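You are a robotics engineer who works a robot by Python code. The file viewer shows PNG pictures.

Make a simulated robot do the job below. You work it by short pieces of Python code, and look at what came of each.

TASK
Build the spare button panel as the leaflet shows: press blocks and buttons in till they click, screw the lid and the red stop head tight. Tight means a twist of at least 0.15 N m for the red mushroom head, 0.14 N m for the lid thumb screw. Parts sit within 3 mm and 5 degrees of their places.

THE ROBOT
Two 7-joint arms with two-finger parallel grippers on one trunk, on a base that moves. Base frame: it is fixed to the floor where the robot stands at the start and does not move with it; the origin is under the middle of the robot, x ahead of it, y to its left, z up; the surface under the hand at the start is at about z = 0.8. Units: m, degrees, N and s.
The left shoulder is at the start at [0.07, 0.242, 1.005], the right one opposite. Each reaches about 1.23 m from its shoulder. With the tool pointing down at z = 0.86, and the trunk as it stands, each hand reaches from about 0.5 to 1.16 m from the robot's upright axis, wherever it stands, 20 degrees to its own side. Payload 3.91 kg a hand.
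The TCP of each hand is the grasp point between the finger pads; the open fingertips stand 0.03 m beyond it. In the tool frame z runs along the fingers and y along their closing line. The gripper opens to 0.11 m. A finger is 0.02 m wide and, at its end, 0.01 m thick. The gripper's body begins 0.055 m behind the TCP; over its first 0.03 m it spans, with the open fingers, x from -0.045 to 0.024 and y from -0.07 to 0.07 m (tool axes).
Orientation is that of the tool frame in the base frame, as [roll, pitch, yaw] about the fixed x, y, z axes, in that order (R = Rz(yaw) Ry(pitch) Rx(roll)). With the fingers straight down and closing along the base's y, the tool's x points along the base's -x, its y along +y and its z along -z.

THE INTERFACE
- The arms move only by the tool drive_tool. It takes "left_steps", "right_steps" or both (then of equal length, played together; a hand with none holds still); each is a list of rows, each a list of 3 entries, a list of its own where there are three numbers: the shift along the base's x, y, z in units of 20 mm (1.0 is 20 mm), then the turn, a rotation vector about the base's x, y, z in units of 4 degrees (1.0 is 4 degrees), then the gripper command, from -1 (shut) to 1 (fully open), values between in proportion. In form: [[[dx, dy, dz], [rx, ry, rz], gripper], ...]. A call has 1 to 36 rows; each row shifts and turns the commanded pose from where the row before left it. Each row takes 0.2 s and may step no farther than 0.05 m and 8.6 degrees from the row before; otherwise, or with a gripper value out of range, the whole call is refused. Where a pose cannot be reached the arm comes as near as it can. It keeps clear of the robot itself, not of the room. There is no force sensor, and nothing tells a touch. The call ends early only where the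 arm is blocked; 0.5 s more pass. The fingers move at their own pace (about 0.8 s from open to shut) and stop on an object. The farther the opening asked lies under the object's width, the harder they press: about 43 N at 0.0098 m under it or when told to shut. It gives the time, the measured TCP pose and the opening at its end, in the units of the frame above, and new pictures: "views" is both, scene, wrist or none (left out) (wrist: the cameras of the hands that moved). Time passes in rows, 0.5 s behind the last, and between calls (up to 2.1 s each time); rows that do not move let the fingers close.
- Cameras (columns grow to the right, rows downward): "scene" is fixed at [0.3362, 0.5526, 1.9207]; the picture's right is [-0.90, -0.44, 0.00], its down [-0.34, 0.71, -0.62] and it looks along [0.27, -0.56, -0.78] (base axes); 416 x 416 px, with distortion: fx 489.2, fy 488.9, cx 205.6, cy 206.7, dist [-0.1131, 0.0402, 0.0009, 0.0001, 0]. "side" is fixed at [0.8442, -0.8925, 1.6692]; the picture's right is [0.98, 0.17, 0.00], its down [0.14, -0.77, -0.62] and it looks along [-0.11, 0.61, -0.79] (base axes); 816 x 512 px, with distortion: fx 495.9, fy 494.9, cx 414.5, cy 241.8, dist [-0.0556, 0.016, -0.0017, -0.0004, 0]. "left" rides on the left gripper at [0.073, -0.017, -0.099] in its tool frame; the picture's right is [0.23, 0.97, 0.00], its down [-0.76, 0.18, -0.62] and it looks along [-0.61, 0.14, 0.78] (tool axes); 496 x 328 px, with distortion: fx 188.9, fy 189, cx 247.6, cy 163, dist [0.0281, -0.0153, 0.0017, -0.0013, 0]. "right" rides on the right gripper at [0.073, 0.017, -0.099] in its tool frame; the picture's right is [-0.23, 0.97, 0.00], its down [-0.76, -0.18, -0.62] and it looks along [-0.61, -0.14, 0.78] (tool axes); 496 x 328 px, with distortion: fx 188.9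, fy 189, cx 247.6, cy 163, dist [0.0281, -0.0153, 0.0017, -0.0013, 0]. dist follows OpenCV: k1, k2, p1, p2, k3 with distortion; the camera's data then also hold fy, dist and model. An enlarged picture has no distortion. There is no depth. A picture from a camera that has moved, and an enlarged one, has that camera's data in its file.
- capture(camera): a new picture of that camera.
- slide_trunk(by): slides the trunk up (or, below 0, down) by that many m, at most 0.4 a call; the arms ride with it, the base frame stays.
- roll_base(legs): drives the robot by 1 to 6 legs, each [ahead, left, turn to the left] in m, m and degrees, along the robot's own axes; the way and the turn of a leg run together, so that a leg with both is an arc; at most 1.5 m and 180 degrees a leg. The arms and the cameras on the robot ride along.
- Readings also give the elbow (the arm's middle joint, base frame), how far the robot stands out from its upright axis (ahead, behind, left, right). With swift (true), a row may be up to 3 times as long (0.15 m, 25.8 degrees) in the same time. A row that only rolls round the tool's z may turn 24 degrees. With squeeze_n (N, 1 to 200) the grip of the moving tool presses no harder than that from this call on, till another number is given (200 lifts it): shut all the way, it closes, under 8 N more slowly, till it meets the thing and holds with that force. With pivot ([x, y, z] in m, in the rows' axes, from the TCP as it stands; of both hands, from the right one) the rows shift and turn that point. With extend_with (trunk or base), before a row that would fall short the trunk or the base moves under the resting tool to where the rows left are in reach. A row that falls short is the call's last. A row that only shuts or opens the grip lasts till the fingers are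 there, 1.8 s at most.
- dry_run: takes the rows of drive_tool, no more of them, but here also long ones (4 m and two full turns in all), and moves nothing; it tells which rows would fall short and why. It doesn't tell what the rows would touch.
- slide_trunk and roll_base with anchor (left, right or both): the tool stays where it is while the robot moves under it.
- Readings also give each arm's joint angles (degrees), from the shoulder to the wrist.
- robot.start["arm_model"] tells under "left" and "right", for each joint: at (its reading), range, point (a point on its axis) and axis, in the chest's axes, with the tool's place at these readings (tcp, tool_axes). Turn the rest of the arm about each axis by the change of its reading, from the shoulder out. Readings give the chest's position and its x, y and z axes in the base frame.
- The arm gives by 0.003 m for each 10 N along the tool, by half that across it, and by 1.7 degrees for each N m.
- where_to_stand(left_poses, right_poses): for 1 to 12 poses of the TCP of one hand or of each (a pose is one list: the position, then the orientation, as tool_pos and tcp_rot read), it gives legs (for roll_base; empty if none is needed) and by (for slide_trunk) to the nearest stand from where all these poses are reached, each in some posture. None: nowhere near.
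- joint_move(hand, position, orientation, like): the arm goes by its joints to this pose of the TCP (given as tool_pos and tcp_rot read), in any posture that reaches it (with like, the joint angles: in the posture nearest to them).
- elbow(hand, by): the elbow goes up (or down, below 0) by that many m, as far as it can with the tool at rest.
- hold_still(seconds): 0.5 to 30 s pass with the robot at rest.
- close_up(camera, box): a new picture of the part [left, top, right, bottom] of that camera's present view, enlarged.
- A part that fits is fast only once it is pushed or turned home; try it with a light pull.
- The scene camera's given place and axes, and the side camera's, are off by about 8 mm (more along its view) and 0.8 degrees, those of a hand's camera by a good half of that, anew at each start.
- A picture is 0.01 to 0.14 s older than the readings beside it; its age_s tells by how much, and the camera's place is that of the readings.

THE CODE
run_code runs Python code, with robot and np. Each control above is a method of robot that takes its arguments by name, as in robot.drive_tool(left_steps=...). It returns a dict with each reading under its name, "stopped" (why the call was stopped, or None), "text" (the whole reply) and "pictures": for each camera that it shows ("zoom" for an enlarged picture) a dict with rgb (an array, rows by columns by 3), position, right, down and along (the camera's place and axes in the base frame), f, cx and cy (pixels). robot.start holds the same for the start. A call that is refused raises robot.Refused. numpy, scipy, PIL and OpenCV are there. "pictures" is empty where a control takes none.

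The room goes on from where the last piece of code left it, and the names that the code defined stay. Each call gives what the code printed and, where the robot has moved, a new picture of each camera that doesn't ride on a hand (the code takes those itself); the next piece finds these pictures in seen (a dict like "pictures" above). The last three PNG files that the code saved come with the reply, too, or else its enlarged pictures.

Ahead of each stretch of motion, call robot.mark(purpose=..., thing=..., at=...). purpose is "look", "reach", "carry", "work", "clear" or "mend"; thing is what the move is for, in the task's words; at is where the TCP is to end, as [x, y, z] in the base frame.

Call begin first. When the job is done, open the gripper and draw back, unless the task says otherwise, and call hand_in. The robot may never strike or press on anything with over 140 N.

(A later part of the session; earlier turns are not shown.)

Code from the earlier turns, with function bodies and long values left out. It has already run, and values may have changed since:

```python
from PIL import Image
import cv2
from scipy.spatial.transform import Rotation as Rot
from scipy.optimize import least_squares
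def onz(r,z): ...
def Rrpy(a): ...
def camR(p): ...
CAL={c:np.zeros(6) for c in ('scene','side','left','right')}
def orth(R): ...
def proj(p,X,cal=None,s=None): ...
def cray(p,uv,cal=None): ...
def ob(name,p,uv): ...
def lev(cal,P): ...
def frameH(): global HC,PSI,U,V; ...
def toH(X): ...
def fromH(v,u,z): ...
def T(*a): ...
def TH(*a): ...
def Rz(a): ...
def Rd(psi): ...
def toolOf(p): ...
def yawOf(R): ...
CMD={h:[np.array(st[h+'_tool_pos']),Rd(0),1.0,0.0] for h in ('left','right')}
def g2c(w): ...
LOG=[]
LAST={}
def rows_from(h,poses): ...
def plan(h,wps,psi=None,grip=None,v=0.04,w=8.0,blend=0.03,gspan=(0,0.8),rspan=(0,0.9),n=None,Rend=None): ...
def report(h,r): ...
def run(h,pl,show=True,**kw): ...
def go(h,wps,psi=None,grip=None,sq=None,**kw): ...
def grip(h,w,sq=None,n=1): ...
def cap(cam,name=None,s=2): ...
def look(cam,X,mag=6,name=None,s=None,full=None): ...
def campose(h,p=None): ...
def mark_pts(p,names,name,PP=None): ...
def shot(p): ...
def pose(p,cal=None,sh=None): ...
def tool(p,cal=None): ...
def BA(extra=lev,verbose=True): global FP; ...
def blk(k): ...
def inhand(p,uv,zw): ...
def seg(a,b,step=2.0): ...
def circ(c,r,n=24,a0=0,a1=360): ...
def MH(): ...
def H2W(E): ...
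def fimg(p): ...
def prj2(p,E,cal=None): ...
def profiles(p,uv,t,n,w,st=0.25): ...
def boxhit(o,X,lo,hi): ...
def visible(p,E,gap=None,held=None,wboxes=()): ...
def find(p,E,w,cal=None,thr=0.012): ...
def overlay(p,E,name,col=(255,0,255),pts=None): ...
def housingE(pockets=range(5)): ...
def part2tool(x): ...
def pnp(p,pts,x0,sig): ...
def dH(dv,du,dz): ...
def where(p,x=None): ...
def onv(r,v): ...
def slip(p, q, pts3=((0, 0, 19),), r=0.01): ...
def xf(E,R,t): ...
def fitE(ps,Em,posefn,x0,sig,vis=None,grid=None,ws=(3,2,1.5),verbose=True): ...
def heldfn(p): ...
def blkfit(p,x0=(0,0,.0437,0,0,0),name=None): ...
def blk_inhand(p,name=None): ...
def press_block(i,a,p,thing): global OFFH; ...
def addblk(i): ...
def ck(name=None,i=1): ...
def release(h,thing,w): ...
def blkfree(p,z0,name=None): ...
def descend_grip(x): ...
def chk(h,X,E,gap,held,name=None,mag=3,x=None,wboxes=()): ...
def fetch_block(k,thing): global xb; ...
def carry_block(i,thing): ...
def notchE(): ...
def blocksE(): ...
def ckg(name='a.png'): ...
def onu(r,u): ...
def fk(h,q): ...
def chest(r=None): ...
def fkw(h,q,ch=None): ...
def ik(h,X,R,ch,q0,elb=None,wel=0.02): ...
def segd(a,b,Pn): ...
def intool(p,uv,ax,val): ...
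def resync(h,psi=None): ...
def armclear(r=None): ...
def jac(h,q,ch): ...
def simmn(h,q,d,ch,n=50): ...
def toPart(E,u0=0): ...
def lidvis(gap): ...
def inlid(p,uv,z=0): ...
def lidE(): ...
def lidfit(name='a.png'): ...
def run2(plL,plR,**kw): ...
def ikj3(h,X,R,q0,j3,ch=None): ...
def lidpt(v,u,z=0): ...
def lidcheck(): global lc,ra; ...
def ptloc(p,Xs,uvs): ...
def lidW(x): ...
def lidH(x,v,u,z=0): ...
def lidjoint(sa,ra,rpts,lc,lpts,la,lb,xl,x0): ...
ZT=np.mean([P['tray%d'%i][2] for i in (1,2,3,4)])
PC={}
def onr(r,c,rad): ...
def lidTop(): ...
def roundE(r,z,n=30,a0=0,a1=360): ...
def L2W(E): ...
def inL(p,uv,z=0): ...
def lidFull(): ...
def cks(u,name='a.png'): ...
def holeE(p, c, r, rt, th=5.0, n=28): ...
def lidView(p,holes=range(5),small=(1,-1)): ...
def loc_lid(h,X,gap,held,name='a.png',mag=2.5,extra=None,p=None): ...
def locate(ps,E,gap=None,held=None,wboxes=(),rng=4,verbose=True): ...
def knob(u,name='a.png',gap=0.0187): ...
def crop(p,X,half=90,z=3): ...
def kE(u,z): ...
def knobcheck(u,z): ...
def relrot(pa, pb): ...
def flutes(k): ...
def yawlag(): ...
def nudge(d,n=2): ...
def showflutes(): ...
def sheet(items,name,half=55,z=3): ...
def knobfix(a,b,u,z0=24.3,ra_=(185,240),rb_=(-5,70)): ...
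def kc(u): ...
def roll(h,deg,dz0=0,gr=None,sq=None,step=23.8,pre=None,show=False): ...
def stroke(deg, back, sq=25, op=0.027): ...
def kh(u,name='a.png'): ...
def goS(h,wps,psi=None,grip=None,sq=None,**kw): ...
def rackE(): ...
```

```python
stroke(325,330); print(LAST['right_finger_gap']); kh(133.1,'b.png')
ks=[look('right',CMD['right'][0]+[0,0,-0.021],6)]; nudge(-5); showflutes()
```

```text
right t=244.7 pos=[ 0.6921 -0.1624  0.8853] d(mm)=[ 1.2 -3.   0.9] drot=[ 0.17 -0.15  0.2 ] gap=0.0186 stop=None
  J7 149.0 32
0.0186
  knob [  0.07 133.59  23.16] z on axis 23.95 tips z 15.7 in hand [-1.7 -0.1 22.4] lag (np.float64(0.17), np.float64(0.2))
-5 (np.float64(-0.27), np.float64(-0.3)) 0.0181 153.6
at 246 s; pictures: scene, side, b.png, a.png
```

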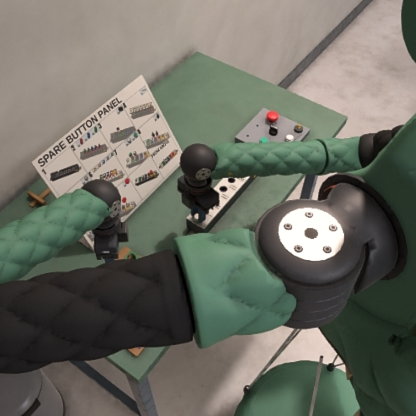

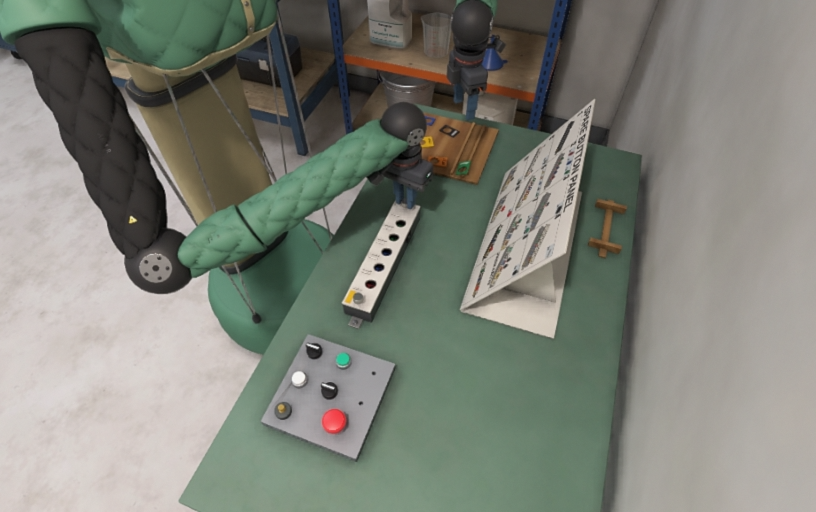

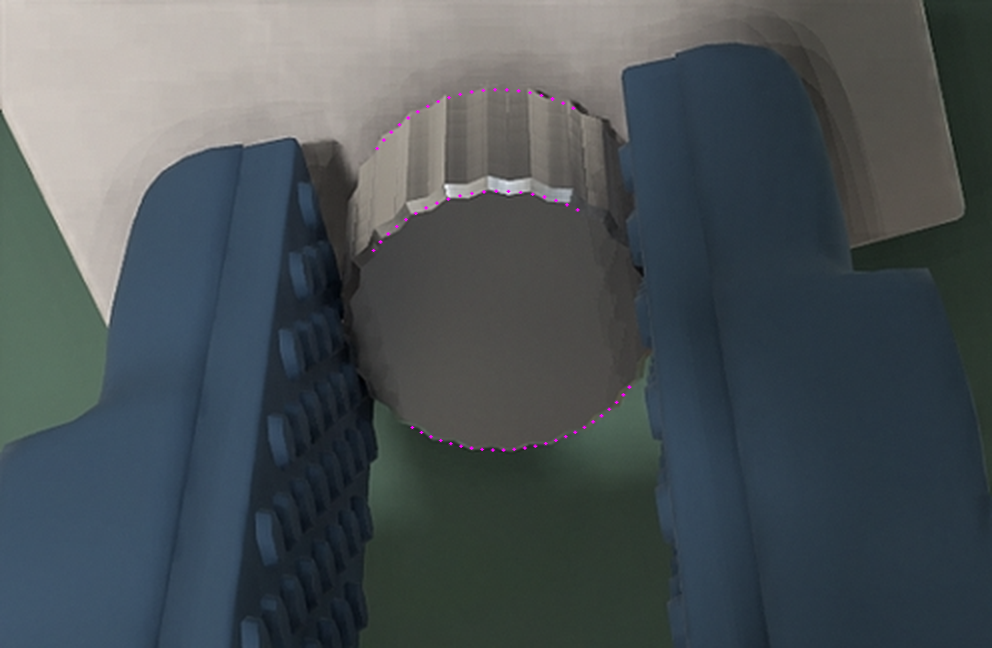

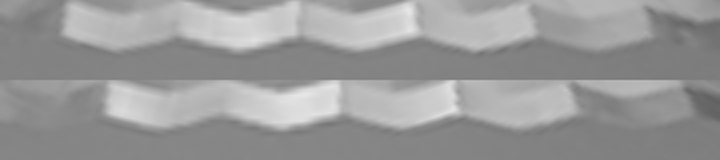

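```python
nudge(-6); showflutes()
```

```text
-6 (np.float64(0.23), np.float64(0.3)) 0.0185 158.0
at 246 s; pictures: scene, side, a.png
```

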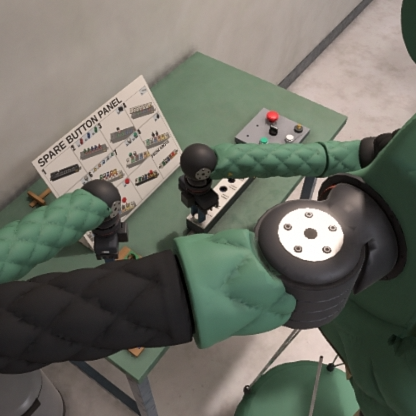

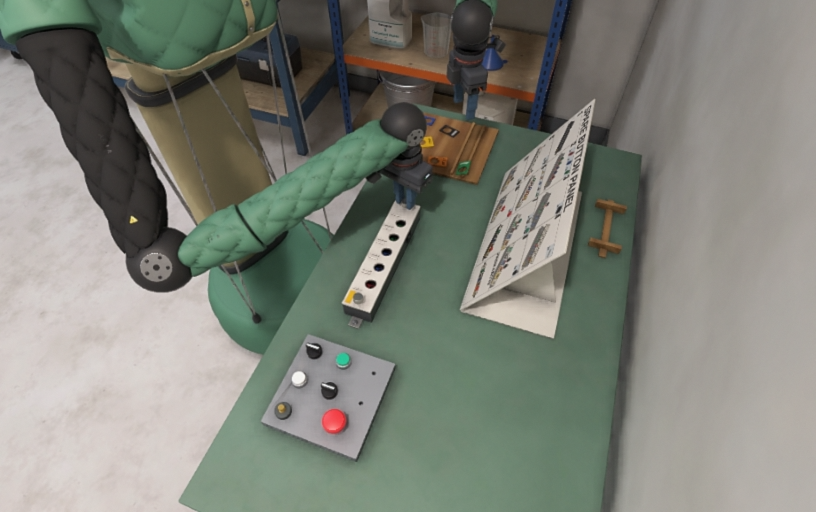

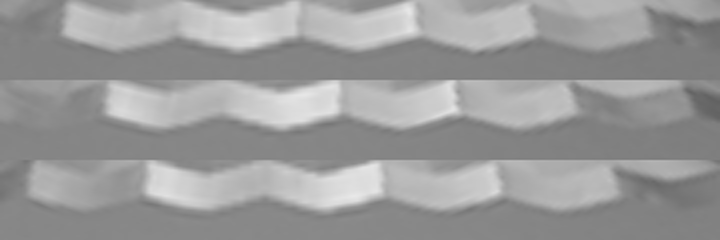

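```python
p0=CMD['right'][0]; tgt=fromH(19,-280,105)
robot.mark(purpose='clear',thing='lid thumb screw',at=[float(a) for a in tgt])
grip('right',0.032,sq=200)
r=goS('right',[p0+[0,0,0.06],tgt],psi=PSI-90,grip=0.044,v=0.045,w=17,blend=0.03,rspan=(0.12,0.95),gspan=(0.2,0.8))
print(r['right_joint angles'],r['right_elbow'])
F=cap('right','a.png')
a_=look('side',fromH(0,0,5),4,'b.png')
```

```text
right t=247.1 pos=[ 0.6924 -0.1615  0.8837] d(mm)=[ 1.5 -2.1 -0.7] drot=[ 0.09 -0.04  0.1 ] gap=0.0327 stop=None
right t=251.4 pos=[ 0.6414 -0.5727  0.9435] d(mm)=[ 1.1 -2.7 -1.5] drot=[-0.12 -0.08  0.05] gap=0.0435 stop=None
[65.8, 53.5, -87.6, 105.3, -109.1, 77.3, -57.0] [0.1723, -0.7247, 1.2626]
at 251 s; pictures: scene, side, a.png, b.png
```

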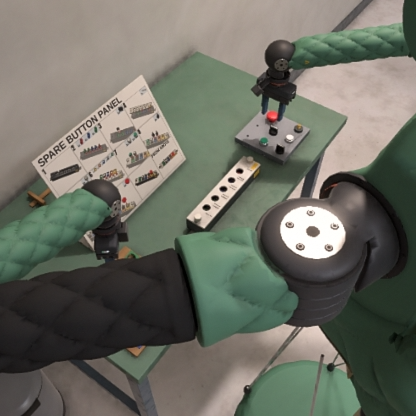

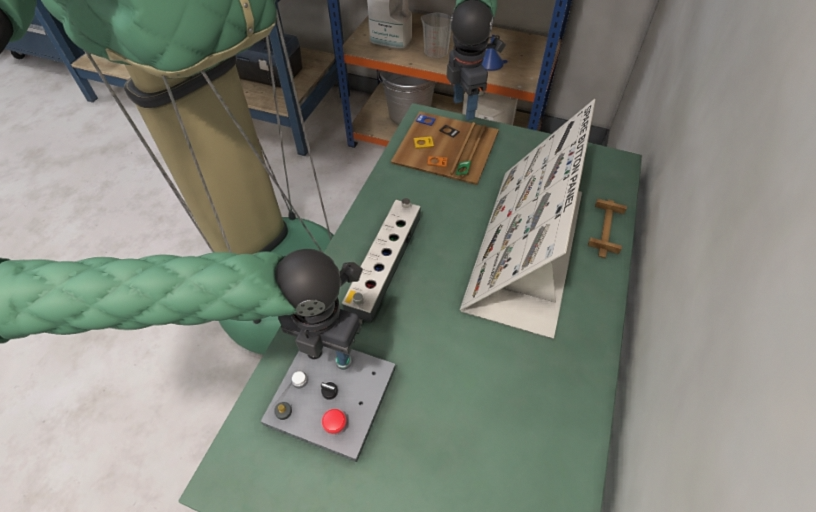

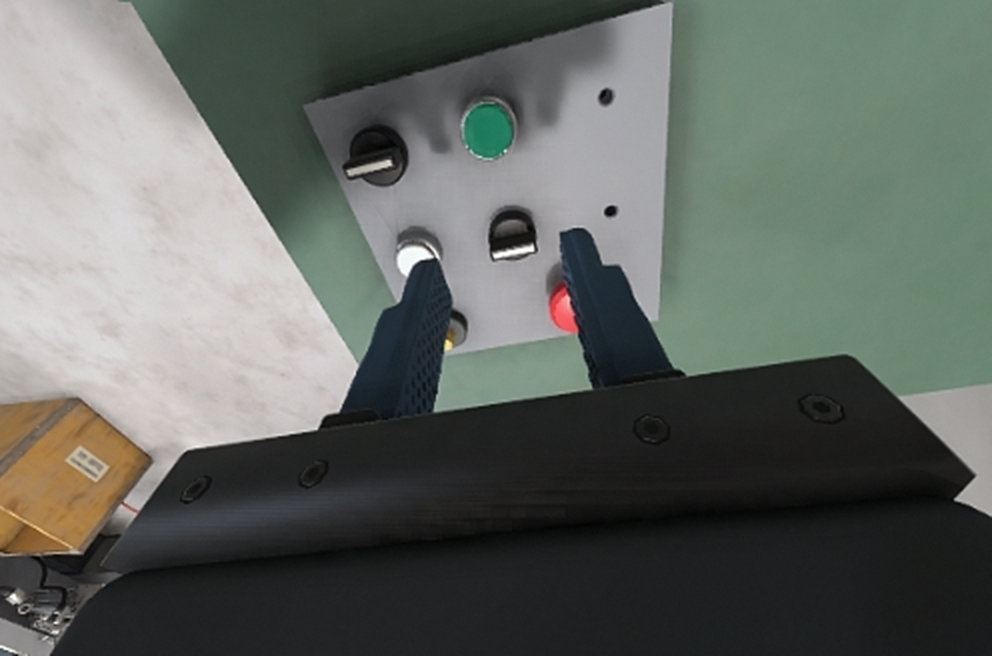

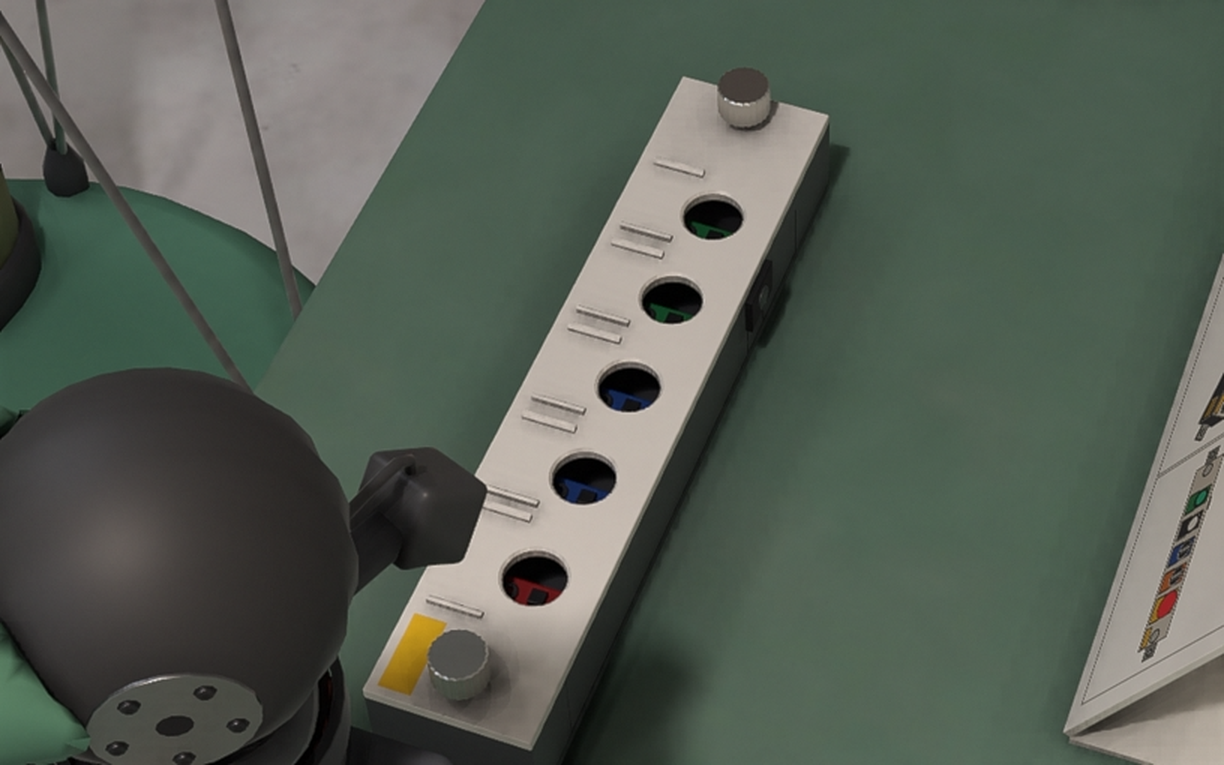

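```python
FL=cap('left','a.png')
g_=look('left',[0.8046,0.0194,ZT+0.008],6,'b.png',full=FL)
o_=look('side',[0.76,0.06,ZT],8,'c.png')
for k,v in PC.items(): print(k,np.array(v).round(4).tolist())
print(LAST['left_joint angles'],LAST['left_elbow'], ZT, CAL['left'])
```

```text
green [[0.8205, 0.0419, 0.8232], [0.7936, 0.0445, 0.8118], [0.7886, -0.0031, 0.8128], [0.8158, -0.0056, 0.8242]]
orange [[0.7613, 0.0243, 0.811], [0.7603, 0.053, 0.811], [0.7123, 0.0515, 0.811], [0.7132, 0.0222, 0.811]]
yellow [[0.7188, 0.0941, 0.811], [0.7071, 0.1308, 0.811], [0.6615, 0.1153, 0.811], [0.6728, 0.0792, 0.811]]
black [[0.7658, 0.1391, 0.811], [0.7792, 0.1644, 0.811], [0.7372, 0.1872, 0.811], [0.7233, 0.1609, 0.811]]
blue [[0.661, 0.2183, 0.811], [0.6545, 0.189, 0.811], [0.7004, 0.1794, 0.811], [0.7069, 0.2078, 0.811]]
[88.7, 71.9, -121.2, 130.2, 66.8, -66.1, -55.9] [0.776, 0.5447, 1.3792] 0.8075306447751702 [-0.0002 -0.0032  0.0071 -0.0056 -0.004  -0.0001]
at 251 s; pictures: a.png, b.png, c.png
```

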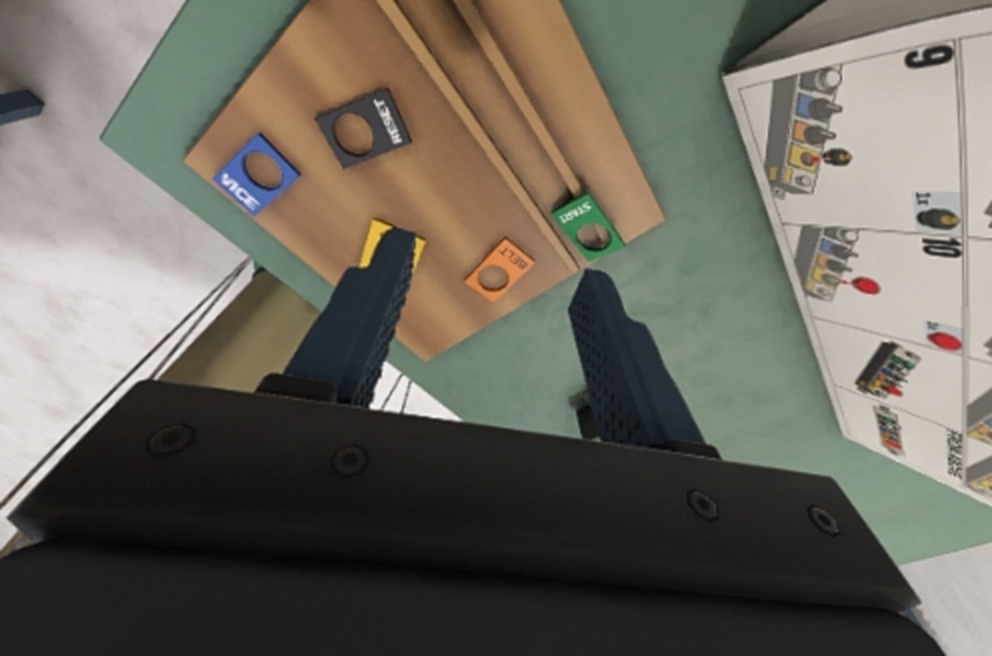

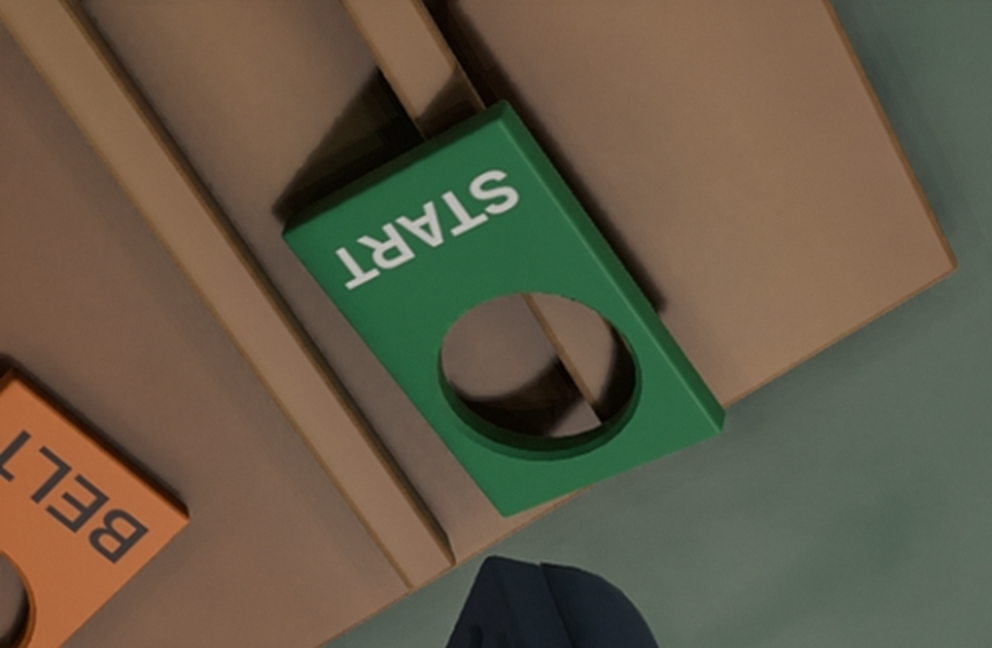

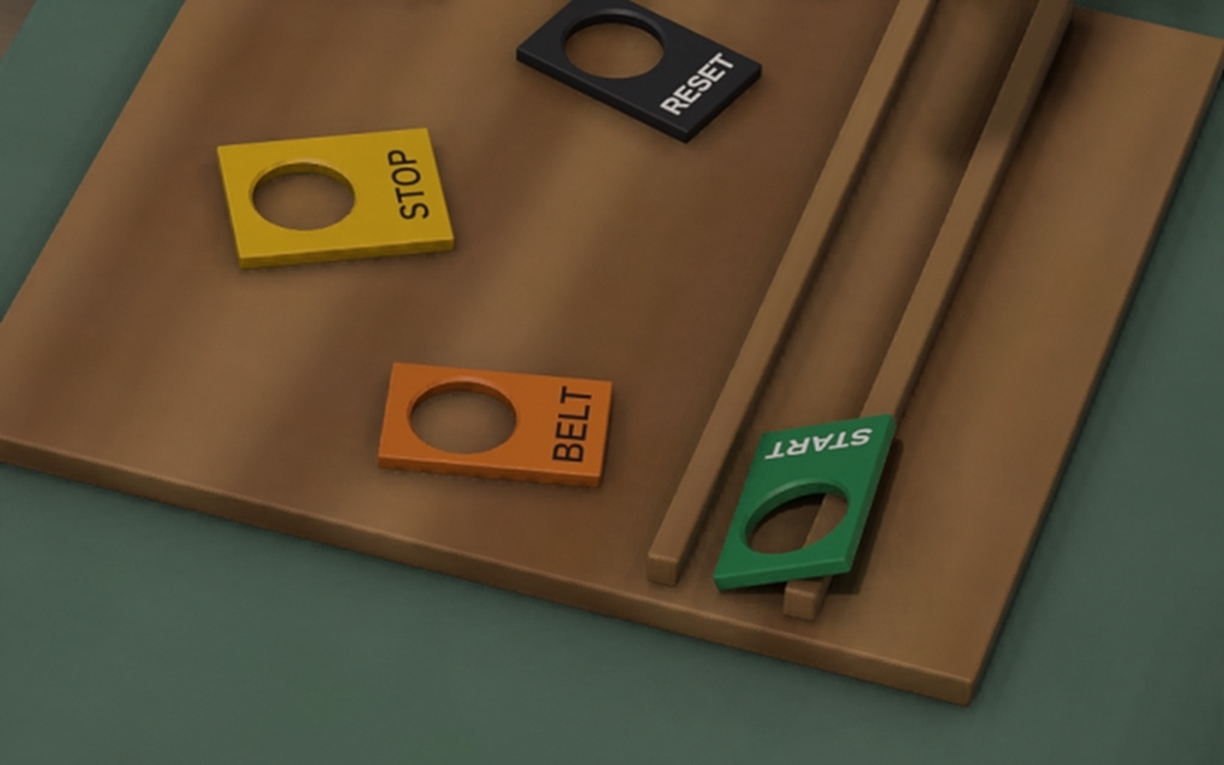

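```python
FS=cap('side')
def plateM(o,L=48,W=29.5,th=4,h=9,r=11.2,bv=0.3,near_top=False):
    # edges that show against the background, from camera place o (plate frame, mm; origin = centre of top face)
    e=[]
    for s in (1,-1):
        nr=s*o[1]>W/2; e.append(np.array([[x,s*(W/2-(0 if nr else bv*.5)),-th+bv if nr else -bv*.5,1,0,0] for x in np.linspace(-1,1,14)*(L/2-2)]))
        nr=s*o[0]>L/2; e.append(np.array([[s*(L/2-(0 if nr else bv*.5)),y,-th+bv if nr else -bv*.5,0,1,0] for y in np.linspace(-1,1,10)*(W/2-2)]))
    az=np.degrees(np.arctan2(o[1],o[0]-h))
    e.append(circ((h,0,-bv),r,12,az-70,az+70)); e.append(circ((h,0,-th+bv),r,12,az+115,az+245))
    return np.vstack(e)
def fitG(ps,fn,x0,sig,ws=(4,3,2,1.5),vis=None,verbose=True):
    x=np.array(x0,float); x0=x.copy(); sig=np.array(sig,float)
    for w in ws:
        M=[]
        for p in ps:
            E=fn(p,x); m=vis(p,E) if vis else visible(p,E)
            if m.sum()>1: M.append((p,m)+find(p,E[m],w))
        N=sum(m[1].sum() for m in M)
        def f(y):
            r=np.concatenate([(((proj(p,fn(p,y)[m][:,:3],None,1)-q)*n).sum(1)*wt)[ok] for p,m,ok,q,n,wt in M]); f.r=r
            return np.concatenate([np.sign(r)*np.sqrt(np.log1p((r/0.7)**2))*0.7*min(1,np.sqrt(80/N)),(y-x0)/sig])
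        x=least_squares(f,x,x_scale=sig).x
    f(x)
    if verbose: print(f'  fit n={len(f.r)}/{N} med={np.median(np.abs(f.r)):.2f}px')
    return x
def plate0(k):
    c=np.array(PC[k]); t=c.mean(0); a=(c[2]+c[3]-c[0]-c[1]); a/=np.linalg.norm(a); b=(c[0]+c[3]-c[1]-c[2]); b-=a*(a@b); b/=np.linalg.norm(b)
    return np.c_[a,b,np.cross(a,b)],t
PL={k:plate0(k) for k in PC}
PP={k:[look('left',PL[k][1],6,full=FL),look('side',PL[k][1],12,full=FS)] for k in PC}
for k in ('orange','black','blue','yellow'):
    R0,t0=PL[k]
    def fn(p,x):
        R=Rz(x[3])@R0; t=t0+x[:3]/1000+(x[9:12]/1000 if p['cam']=='left' else 0); o=R0.T@(pose(p)[1]-t0)*1000
        return xf(plateM(o,*x[4:9]),R,t)
    ps=PP[k] if k!='yellow' else PP[k][1:]
    x=fitG(ps,fn,[0,0,0.5,0,48,38.3 if k=='yellow' else 29.5,4,9,11.2,0,0,0],[2,2,.3,3,2,2,1,2,1,1,1,.3])
    print(k,x.round(2))
    if k=='orange': sheet([(p,t0,fn(p,x)) for p in ps],'a.png',90,3); 
    if k=='black': sheet([(p,t0,fn(p,x)) for p in ps],'b.png',90,3); 
```

```text
  fit n=108/144 med=0.17px
orange [-0.39  0.67  0.57  0.21 47.84 28.59  4.14  7.85 12.21  0.24 -0.21  0.04]
  fit n=129/144 med=0.19px
black [ 0.2   0.62  0.6  -0.2  47.73 29.54  4.13  8.56 11.24 -0.23 -0.07  0.1 ]
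  fit n=132/144 med=0.12px
blue [ 0.22  0.76  0.56 -0.31 47.73 29.68  4.11  8.26 10.81 -0.46  0.13  0.07]
  fit n=64/72 med=0.15px
yellow [ 0.83  0.53  0.51 -0.7  47.41 38.22  3.35  7.86 11.2   0.    0.    0.  ]
at 251 s; pictures: a.png, b.png
```

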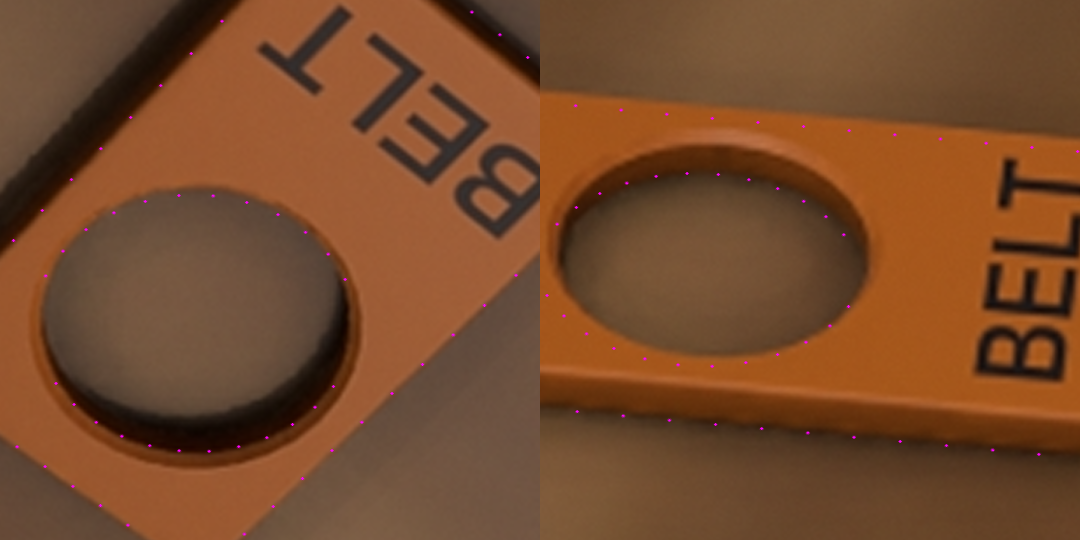

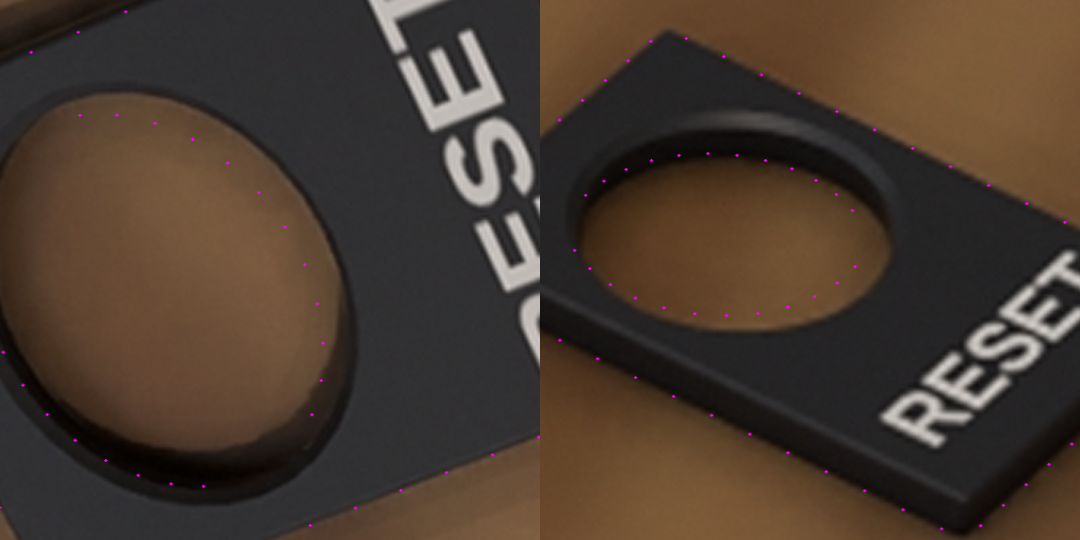

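```python
def sheet2(items,name,mm=32,px=260,cols=None):
    ims=[]
    for p,X,E in items:
        im=np.asarray(p['rgb']).astype(np.uint8); u,v=proj(p,X,None,1); k=p['f']/np.linalg.norm(X-pose(p)[1])/1000; s=px/mm/k
        M=np.array([[s,0,px-u*s],[0,s,px-v*s]]); im=cv2.warpAffine(im,M,(2*px,2*px),flags=cv2.INTER_CUBIC)
        if E is not None and len(E):
            for u,v in np.atleast_2d(proj(p,E[:,:3],None,1))@M[:,:2].T+M[:,2]:
                if abs(u)<4000 and abs(v)<4000: cv2.circle(im,(int(u*16),int(v*16)),16,(255,0,255),-1,cv2.LINE_AA,4)
        ims.append(im)
    c=cols or len(ims); ims+=[ims[0]*0]*(-len(ims)%c)
    Image.fromarray(np.vstack([np.hstack(ims[i:i+c]) for i in range(0,len(ims),c)])).save(name)
def plateM(o,L=48,W=30,th=4,h=7,r=11.5,bv=0.4):
    e=[]
    for s in (1,-1):
        nr=s*o[1]>W/2; e.append(np.array([[x,s*(W/2-(0 if nr else bv*.5)),-th+bv if nr else -bv*.5,1,0,0] for x in np.linspace(-1,1,14)*(L/2-2)]))
        nr=s*o[0]>L/2; e.append(np.array([[s*(L/2-(0 if nr else bv*.5)),y,-th+bv if nr else -bv*.5,0,1,0] for y in np.linspace(-1,1,10)*(W/2-2)]))
    az=np.degrees(np.arctan2(o[1],o[0]-h))
    e.append(circ((h,0,-1),r,12,az-70,az+70)); e.append(circ((h,0,-th+0.1),r,12,az+115,az+245))
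    return np.vstack(e)
it=[]
for k in ('black','blue','yellow'):
    R0,t0=PL[k]
    def fn(p,x):
        R=Rz(x[3])@R0; t=t0+x[:3]/1000+(x[9:12]/1000 if p['cam']=='left' else 0); o=R0.T@(pose(p)[1]-t0)*1000
        return xf(plateM(o,*x[4:9]),R,t)
    ps=PP[k] if k!='yellow' else PP[k][1:]
    x=fitG(ps,fn,[0.2,0.6,0.55,0,48,38.3 if k=='yellow' else 30,4,7,11.5,0,0,0],[2,2,.3,3,2,2,1,2,1,1,1,.3],ws=(7,5,3,2))
    print(k,x.round(2)); it+=[(p,t0,fn(p,x)) for p in ps]
sheet2(it,'a.png',32,240,3)
```

```text
fit n=142/144 med=0.25px
black [ 0.15  0.75  0.65 -0.22 47.77 29.58  4.31  7.15 11.77 -0.2  -0.22  0.11]
  fit n=143/144 med=0.17px
blue [ 0.21  0.86  0.61 -0.29 47.78 29.72  4.25  6.81 11.69 -0.44  0.05  0.09]
  fit n=72/72 med=0.13px
yellow [ 0.72  1.27  0.56 -0.73 47.27 36.9   4.73  7.3  11.66  0.    0.    0.  ]
at 251 s; pictures: a.png
```

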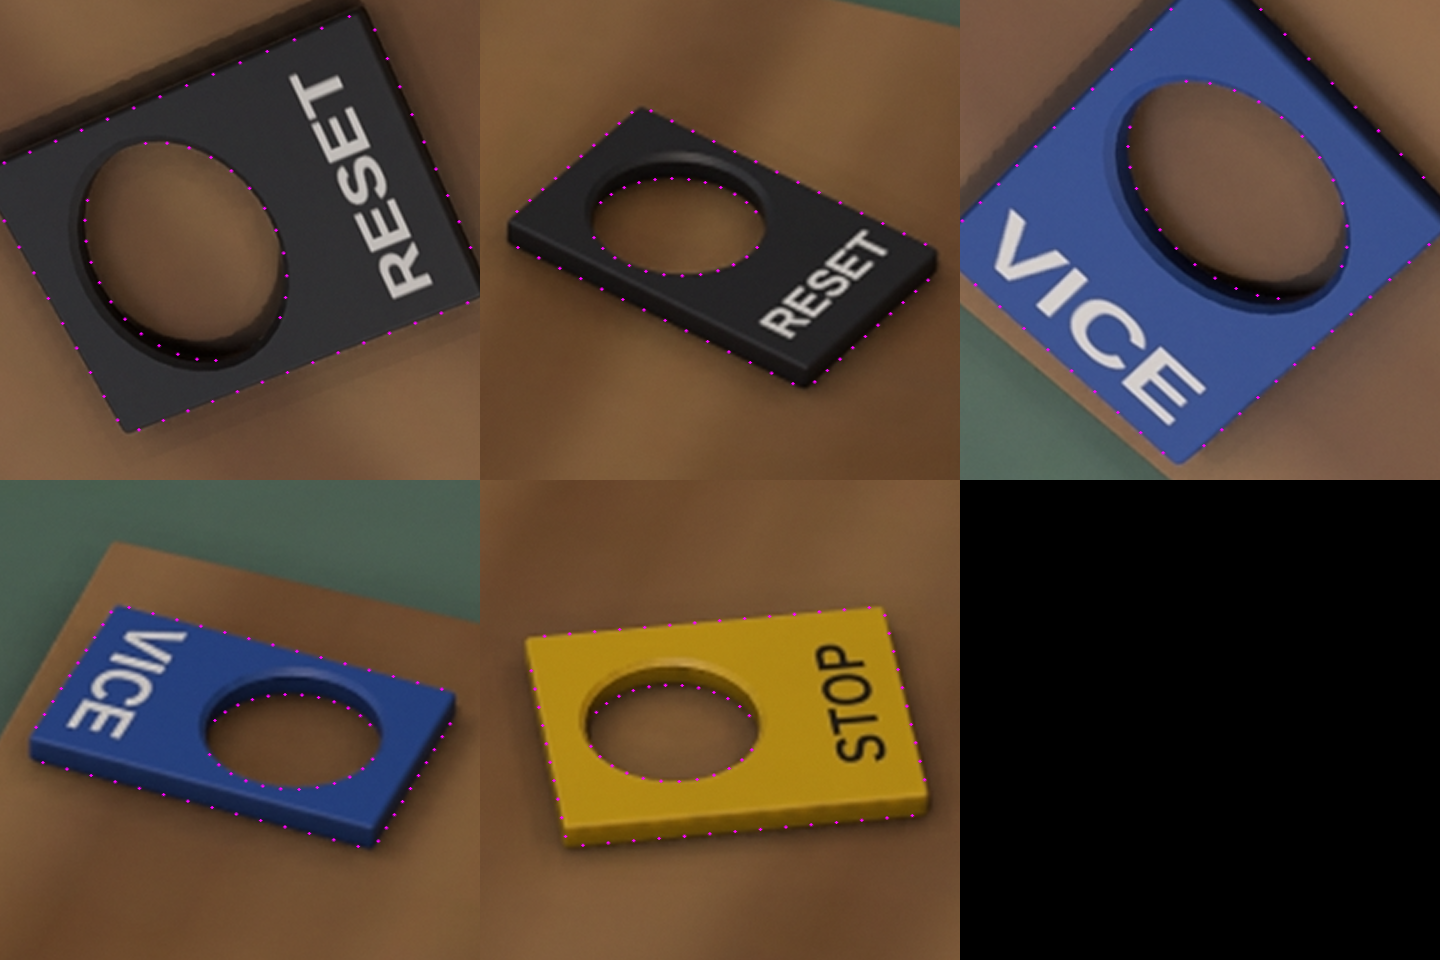

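```python
PW={k:29.8 for k in PC}; PW['yellow']=37.8
def pM(k,o): return plateM(o,47.85,PW[k],4.1,7.0,11.7)
def fitplate(k,ps,R0,t0,sig=(2,2,.3,.01,.01,3),shift=None,ws=(7,5,3,2),vis=None):
    def pose_(x): return R0@Rot.from_rotvec(np.radians(x[3:6])).as_matrix(), t0+x[:3]/1000
    def fn(p,x):
        R,t=pose_(x); o=R0.T@(pose(p)[1]-t0)*1000
        return xf(pM(k,o),R,t+(x[6:9]/1000 if p['cam']==shift else 0))
    x=fitG(ps,fn,np.zeros(9),list(sig)+[.7,.7,.4],ws=ws,vis=vis); R,t=pose_(x)
    print('  ',k,x.round(2),'t',t.round(4),'up',round(np.degrees(np.arctan2(R[1,0],R[0,0])),1),'n',R[:,2].round(3))
    return R,t,[(p,t,fn(p,x)) for p in ps]
it=[]
for k in PC:
    R0,t0=PL[k]; t0=t0+[0.0002,0.0007,0]
    if k!='green': t0[2]=ZT+0.0041
    R,t,i=fitplate(k,PP[k] if k!='yellow' else PP[k][1:],R0,t0,sig=(2,2,1.5,3,3,3) if k=='green' else (2,2,.15,.01,.01,3),shift='left')
    PL[k]=(R,t)
    if k in('green','orange'): it+=i
sheet2(it,'a.png',34,260,2)
R,t=PL['green']; print([(round((t+R@np.array([a*24,b*15,-4.1])/1000)[2]*1000-ZT*1000,1)) for a in(-1,1) for b in(1,-1)])
```

```text
fit n=135/144 med=0.22px
   green [-0.66 -0.29  0.29  1.17 -0.72  0.02  0.21 -0.06  0.02] t [0.8042 0.0198 0.8183] up -96.1 n [-0.401  0.073  0.913]
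  fit n=127/144 med=0.31px
   orange [-0.64  0.74  0.04  0.   -0.    0.37  0.3  -0.41  0.13] t [0.7363 0.0392 0.8117] up -177.4 n [-0.  0.  1.]
  fit n=70/72 med=0.46px
   yellow [ 0.39  0.24 -0.02  0.   -0.   -0.88  0.    0.    0.  ] t [0.6906 0.1058 0.8116] up -162.5 n [0. 0. 1.]
  fit n=142/144 med=0.40px
   black [-0.07  0.    0.   -0.    0.   -0.28 -0.24 -0.15  0.  ] t [0.7515 0.1636 0.8116] up 151.9 n [-0. -0.  1.]
  fit n=142/144 med=0.28px
   blue [ 0.01  0.1  -0.01  0.   -0.   -0.27 -0.48  0.11  0.05] t [0.6809 0.1994 0.8116] up -12.6 n [-0. -0.  1.]
[np.float64(12.3), np.float64(0.1), np.float64(13.9), np.float64(1.7)]
at 251 s; pictures: a.png
```

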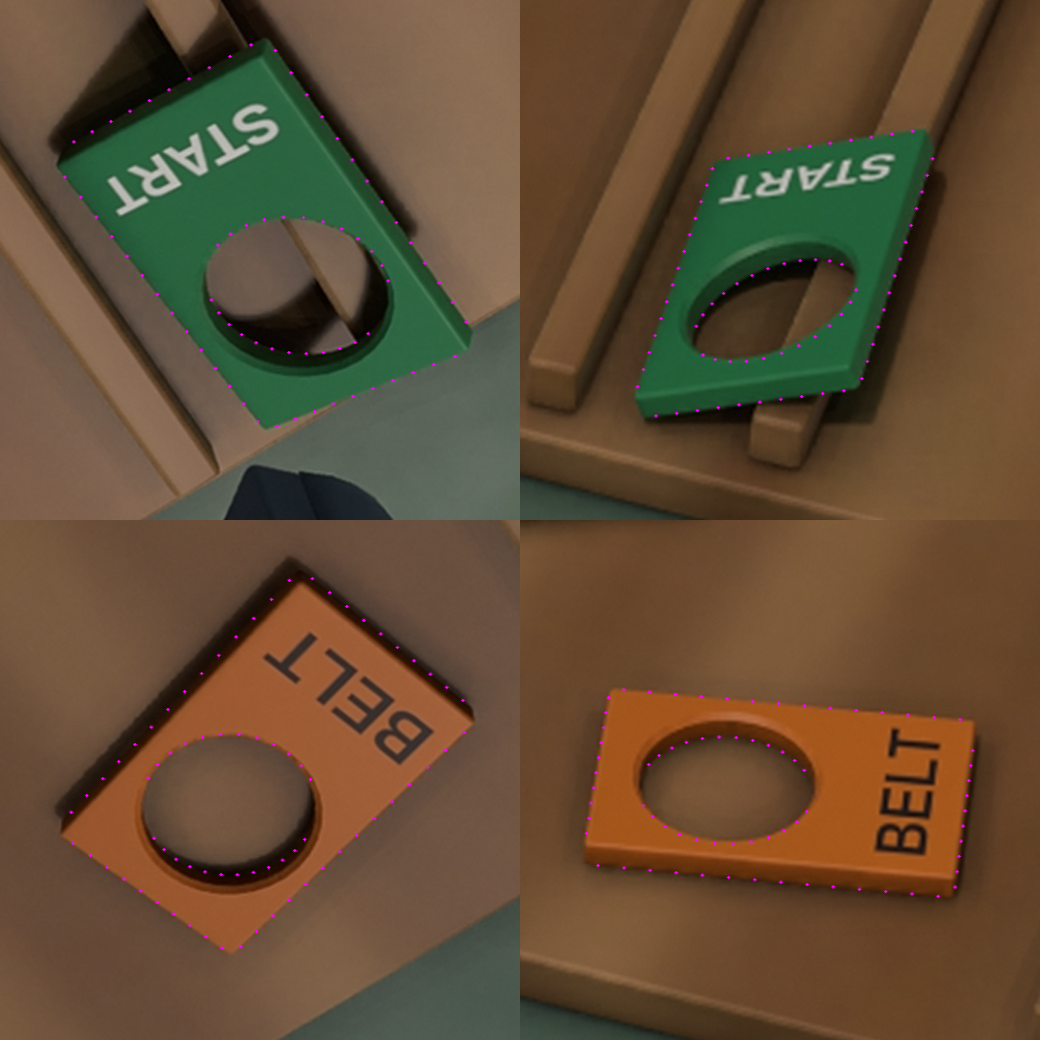

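```python
def graspPose(k,flip=False,depth=26.4):
    R,t=PL[k]; s=-1 if flip else 1
    return t+R[:,2]*depth/1000, np.c_[s*R[:,1],s*R[:,0],-R[:,2]]
def A0(flip): s=-1 if flip else 1; return np.array([[0,s,0],[s,0,0],[0,0,-1.]])   # plate axes in the tool frame
def plateInHand(k,p,x0,gap,flip=False,sig=(2,2,2,1.5,1.5,2),ws=(12,8,5,3,2),name='a.png'):
    # x: centre of the top face in tool mm, then the turn about tool axes in degrees
    tt,Rt=tool(p); o=A0(flip).T@(Rt.T@(pose(p)[1]-tt)*1000-np.array(x0[:3]))
    Em=pM(k,o)
    def fn(p_,x): return xf(Em,Rt@Rot.from_rotvec(np.radians(x[3:])).as_matrix()@A0(flip),tt+Rt@x[:3]/1000)
    vis=lambda p_,E: visible(p_,E,gap)
    x=fitG([p],fn,x0,sig,ws=ws,vis=vis); E=fn(p,x)
    if name: overlay(p,E[vis(p,E)],name)
    print('  plate in tool',x.round(2)); return x
pos,Rg=graspPose('green'); n=PL['green'][0][:,2]
hov=pos+n*0.02
pl=plan('left',[pos+n*0.07,hov],psi=-186.1,grip=0.060,v=0.03,Rend=Rg,blend=0.04,rspan=(0,0.8))
print(robot.dry_run(left_steps=rows_from('left',pl[0]))['text'],len(pl[0]))
robot.mark(purpose='reach',thing='green START legend plate',at=[float(a) for a in pos])
r=run('left',pl); print(r['left_joint angles'])
FL=cap('left'); p=look('left',PL['green'][1],3,full=FL)
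tt,Rt=tool(p); x0=np.r_[Rt.T@(PL['green'][1]-tt)*1000,np.degrees(Rot.from_matrix(Rt.T@PL['green'][0]@A0(False).T).as_rotvec())]; print('predicted',x0.round(2))
xp=plateInHand('green',p,x0,0.060)
```

```text
every row is in reach 13
left t=255.0 pos=[0.7872 0.0236 0.8596] d(mm)=[ 1.6  0.4 -1.1] drot=[-0.28 -0.24  0.28] gap=0.0603 stop=None
[76.2, 57.9, -124.8, 126.4, 25.6, -67.1, -61.5]
predicted [-1.16 -0.16 44.69  0.25 -0.28  0.23]
  fit n=71/72 med=0.19px
  plate in tool [ 0.14 -0.53 43.7   0.28  0.6   0.34]
at 255 s; pictures: scene, side, a.png
```

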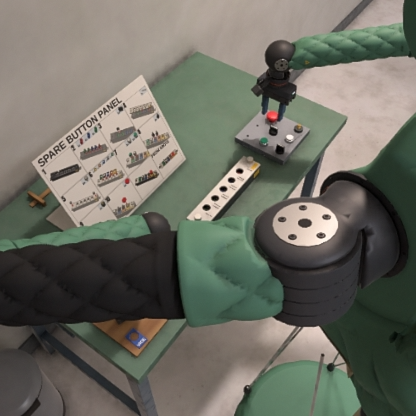

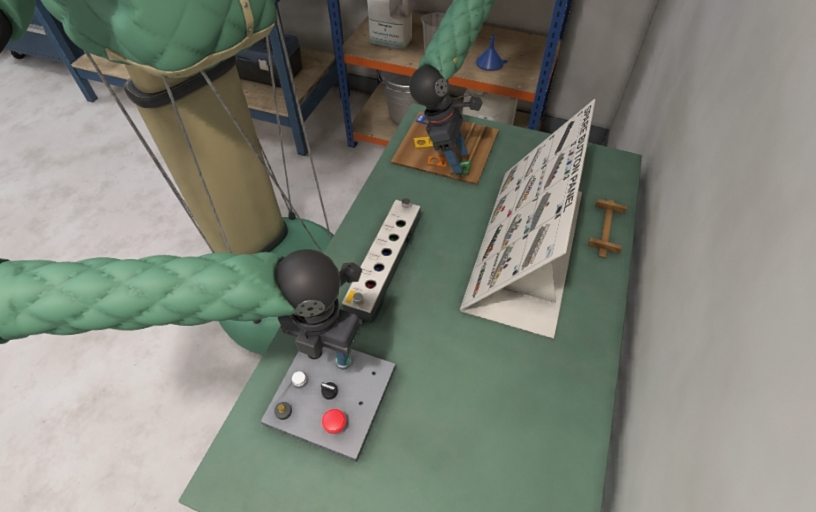

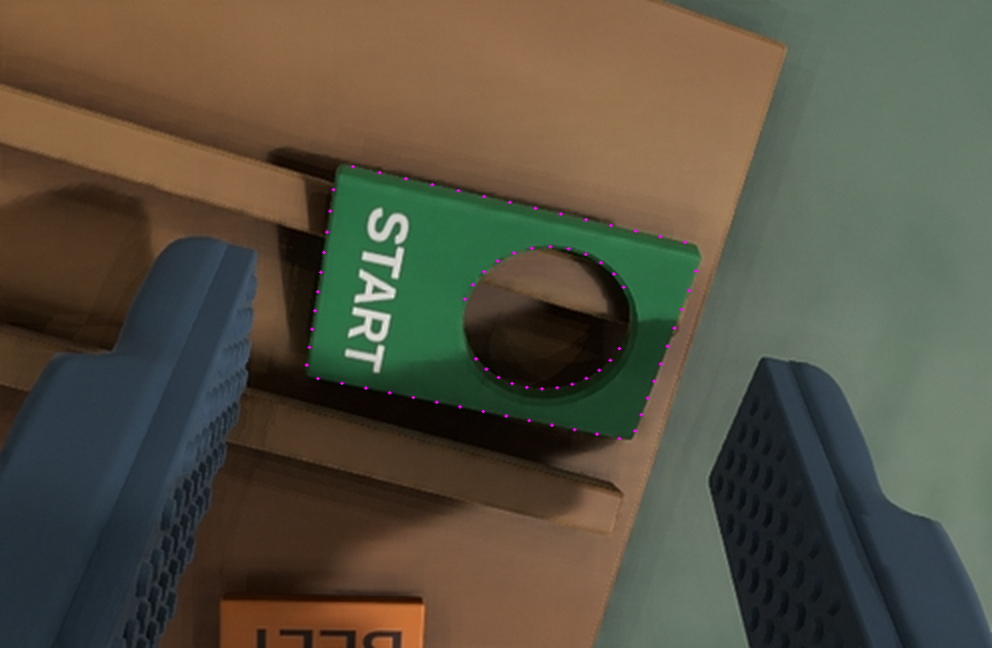

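```python
def fingE(gap):
    g=gap*500; e=[]
    for s in (1,-1):
        e+=[seg((-10,s*g,29.85),(10,s*g,29.85),2),seg((10,s*g,29.85),(10,s*g,0),3),seg((-10,s*g,29.85),(-10,s*g,0),3)]
        e+=[seg((10,s*(g+11.7),24),(10,s*(g+11.7),3),3),seg((-10,s*(g+11.7),24),(-10,s*(g+11.7),3),3)]
    return np.vstack(e)
Rpl,tpl=PL['green']
Rt2=Rpl@A0(False).T@Rot.from_rotvec(np.radians(xp[3:])).as_matrix().T; tt2=tpl-Rt2@xp[:3]/1000
print((tt2-CMD['left'][0])*1000,(tt-CMD['left'][0])*1000)
overlay(p,xf(fingE(0.0603),Rt,tt),'a.png')
s_=look('side',tpl+[0,0,0.015],12); sheet2([(s_,tpl+[-0.005,0,0.015],xf(fingE(0.0603),Rt,tt2)),(s_,tpl+[-0.005,0,0.015],None)],'b.png',45,400)
```

```text
[ 1.3408 -0.5395 -2.3217] [ 1.5439 -0.1675 -1.1713]
at 255 s; pictures: a.png, b.png
```

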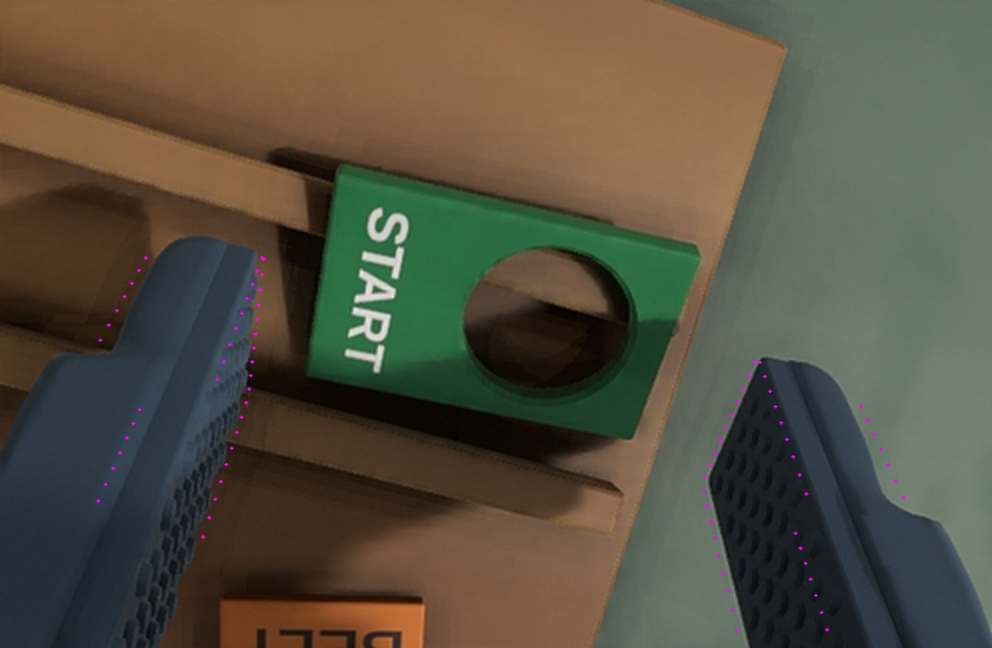

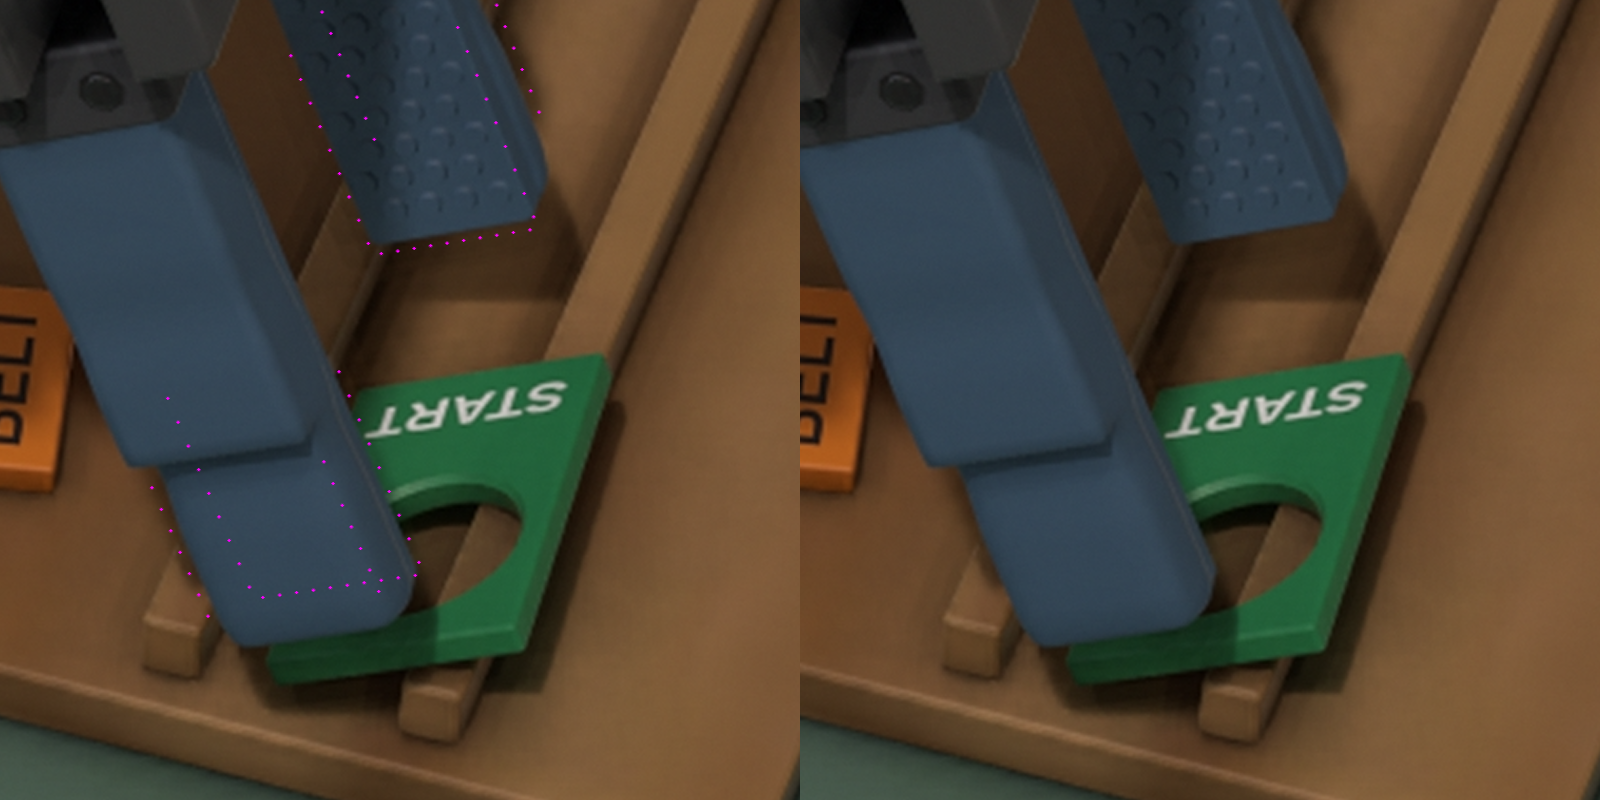

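```python
Rc=CMD['left'][1]; d=Rc@np.array([-0.0003,-0.0004,0.0181])
go('left',[CMD['left'][0]+d],v=0.010)
FL=cap('left'); p=look('left',PL['green'][1],3,full=FL)
xp=plateInHand('green',p,[0,0,26.4,0,0,0],0.060)
s_=look('side',tpl+[0,0,0.005],12); sheet2([(s_,tpl+[-0.0,0,0.003],None)],'b.png',40,400)
```

```text
left t=256.1 pos=[0.794  0.0223 0.8438] d(mm)=[ 1.4 -0.  -0.2] drot=[-0.28 -0.24  0.28] gap=0.0603 stop=None
  fit n=72/72 med=0.18px
  plate in tool [ 0.81  0.54 26.41  0.52  1.05  0.49]
at 256 s; pictures: scene, side, a.png, b.png
```

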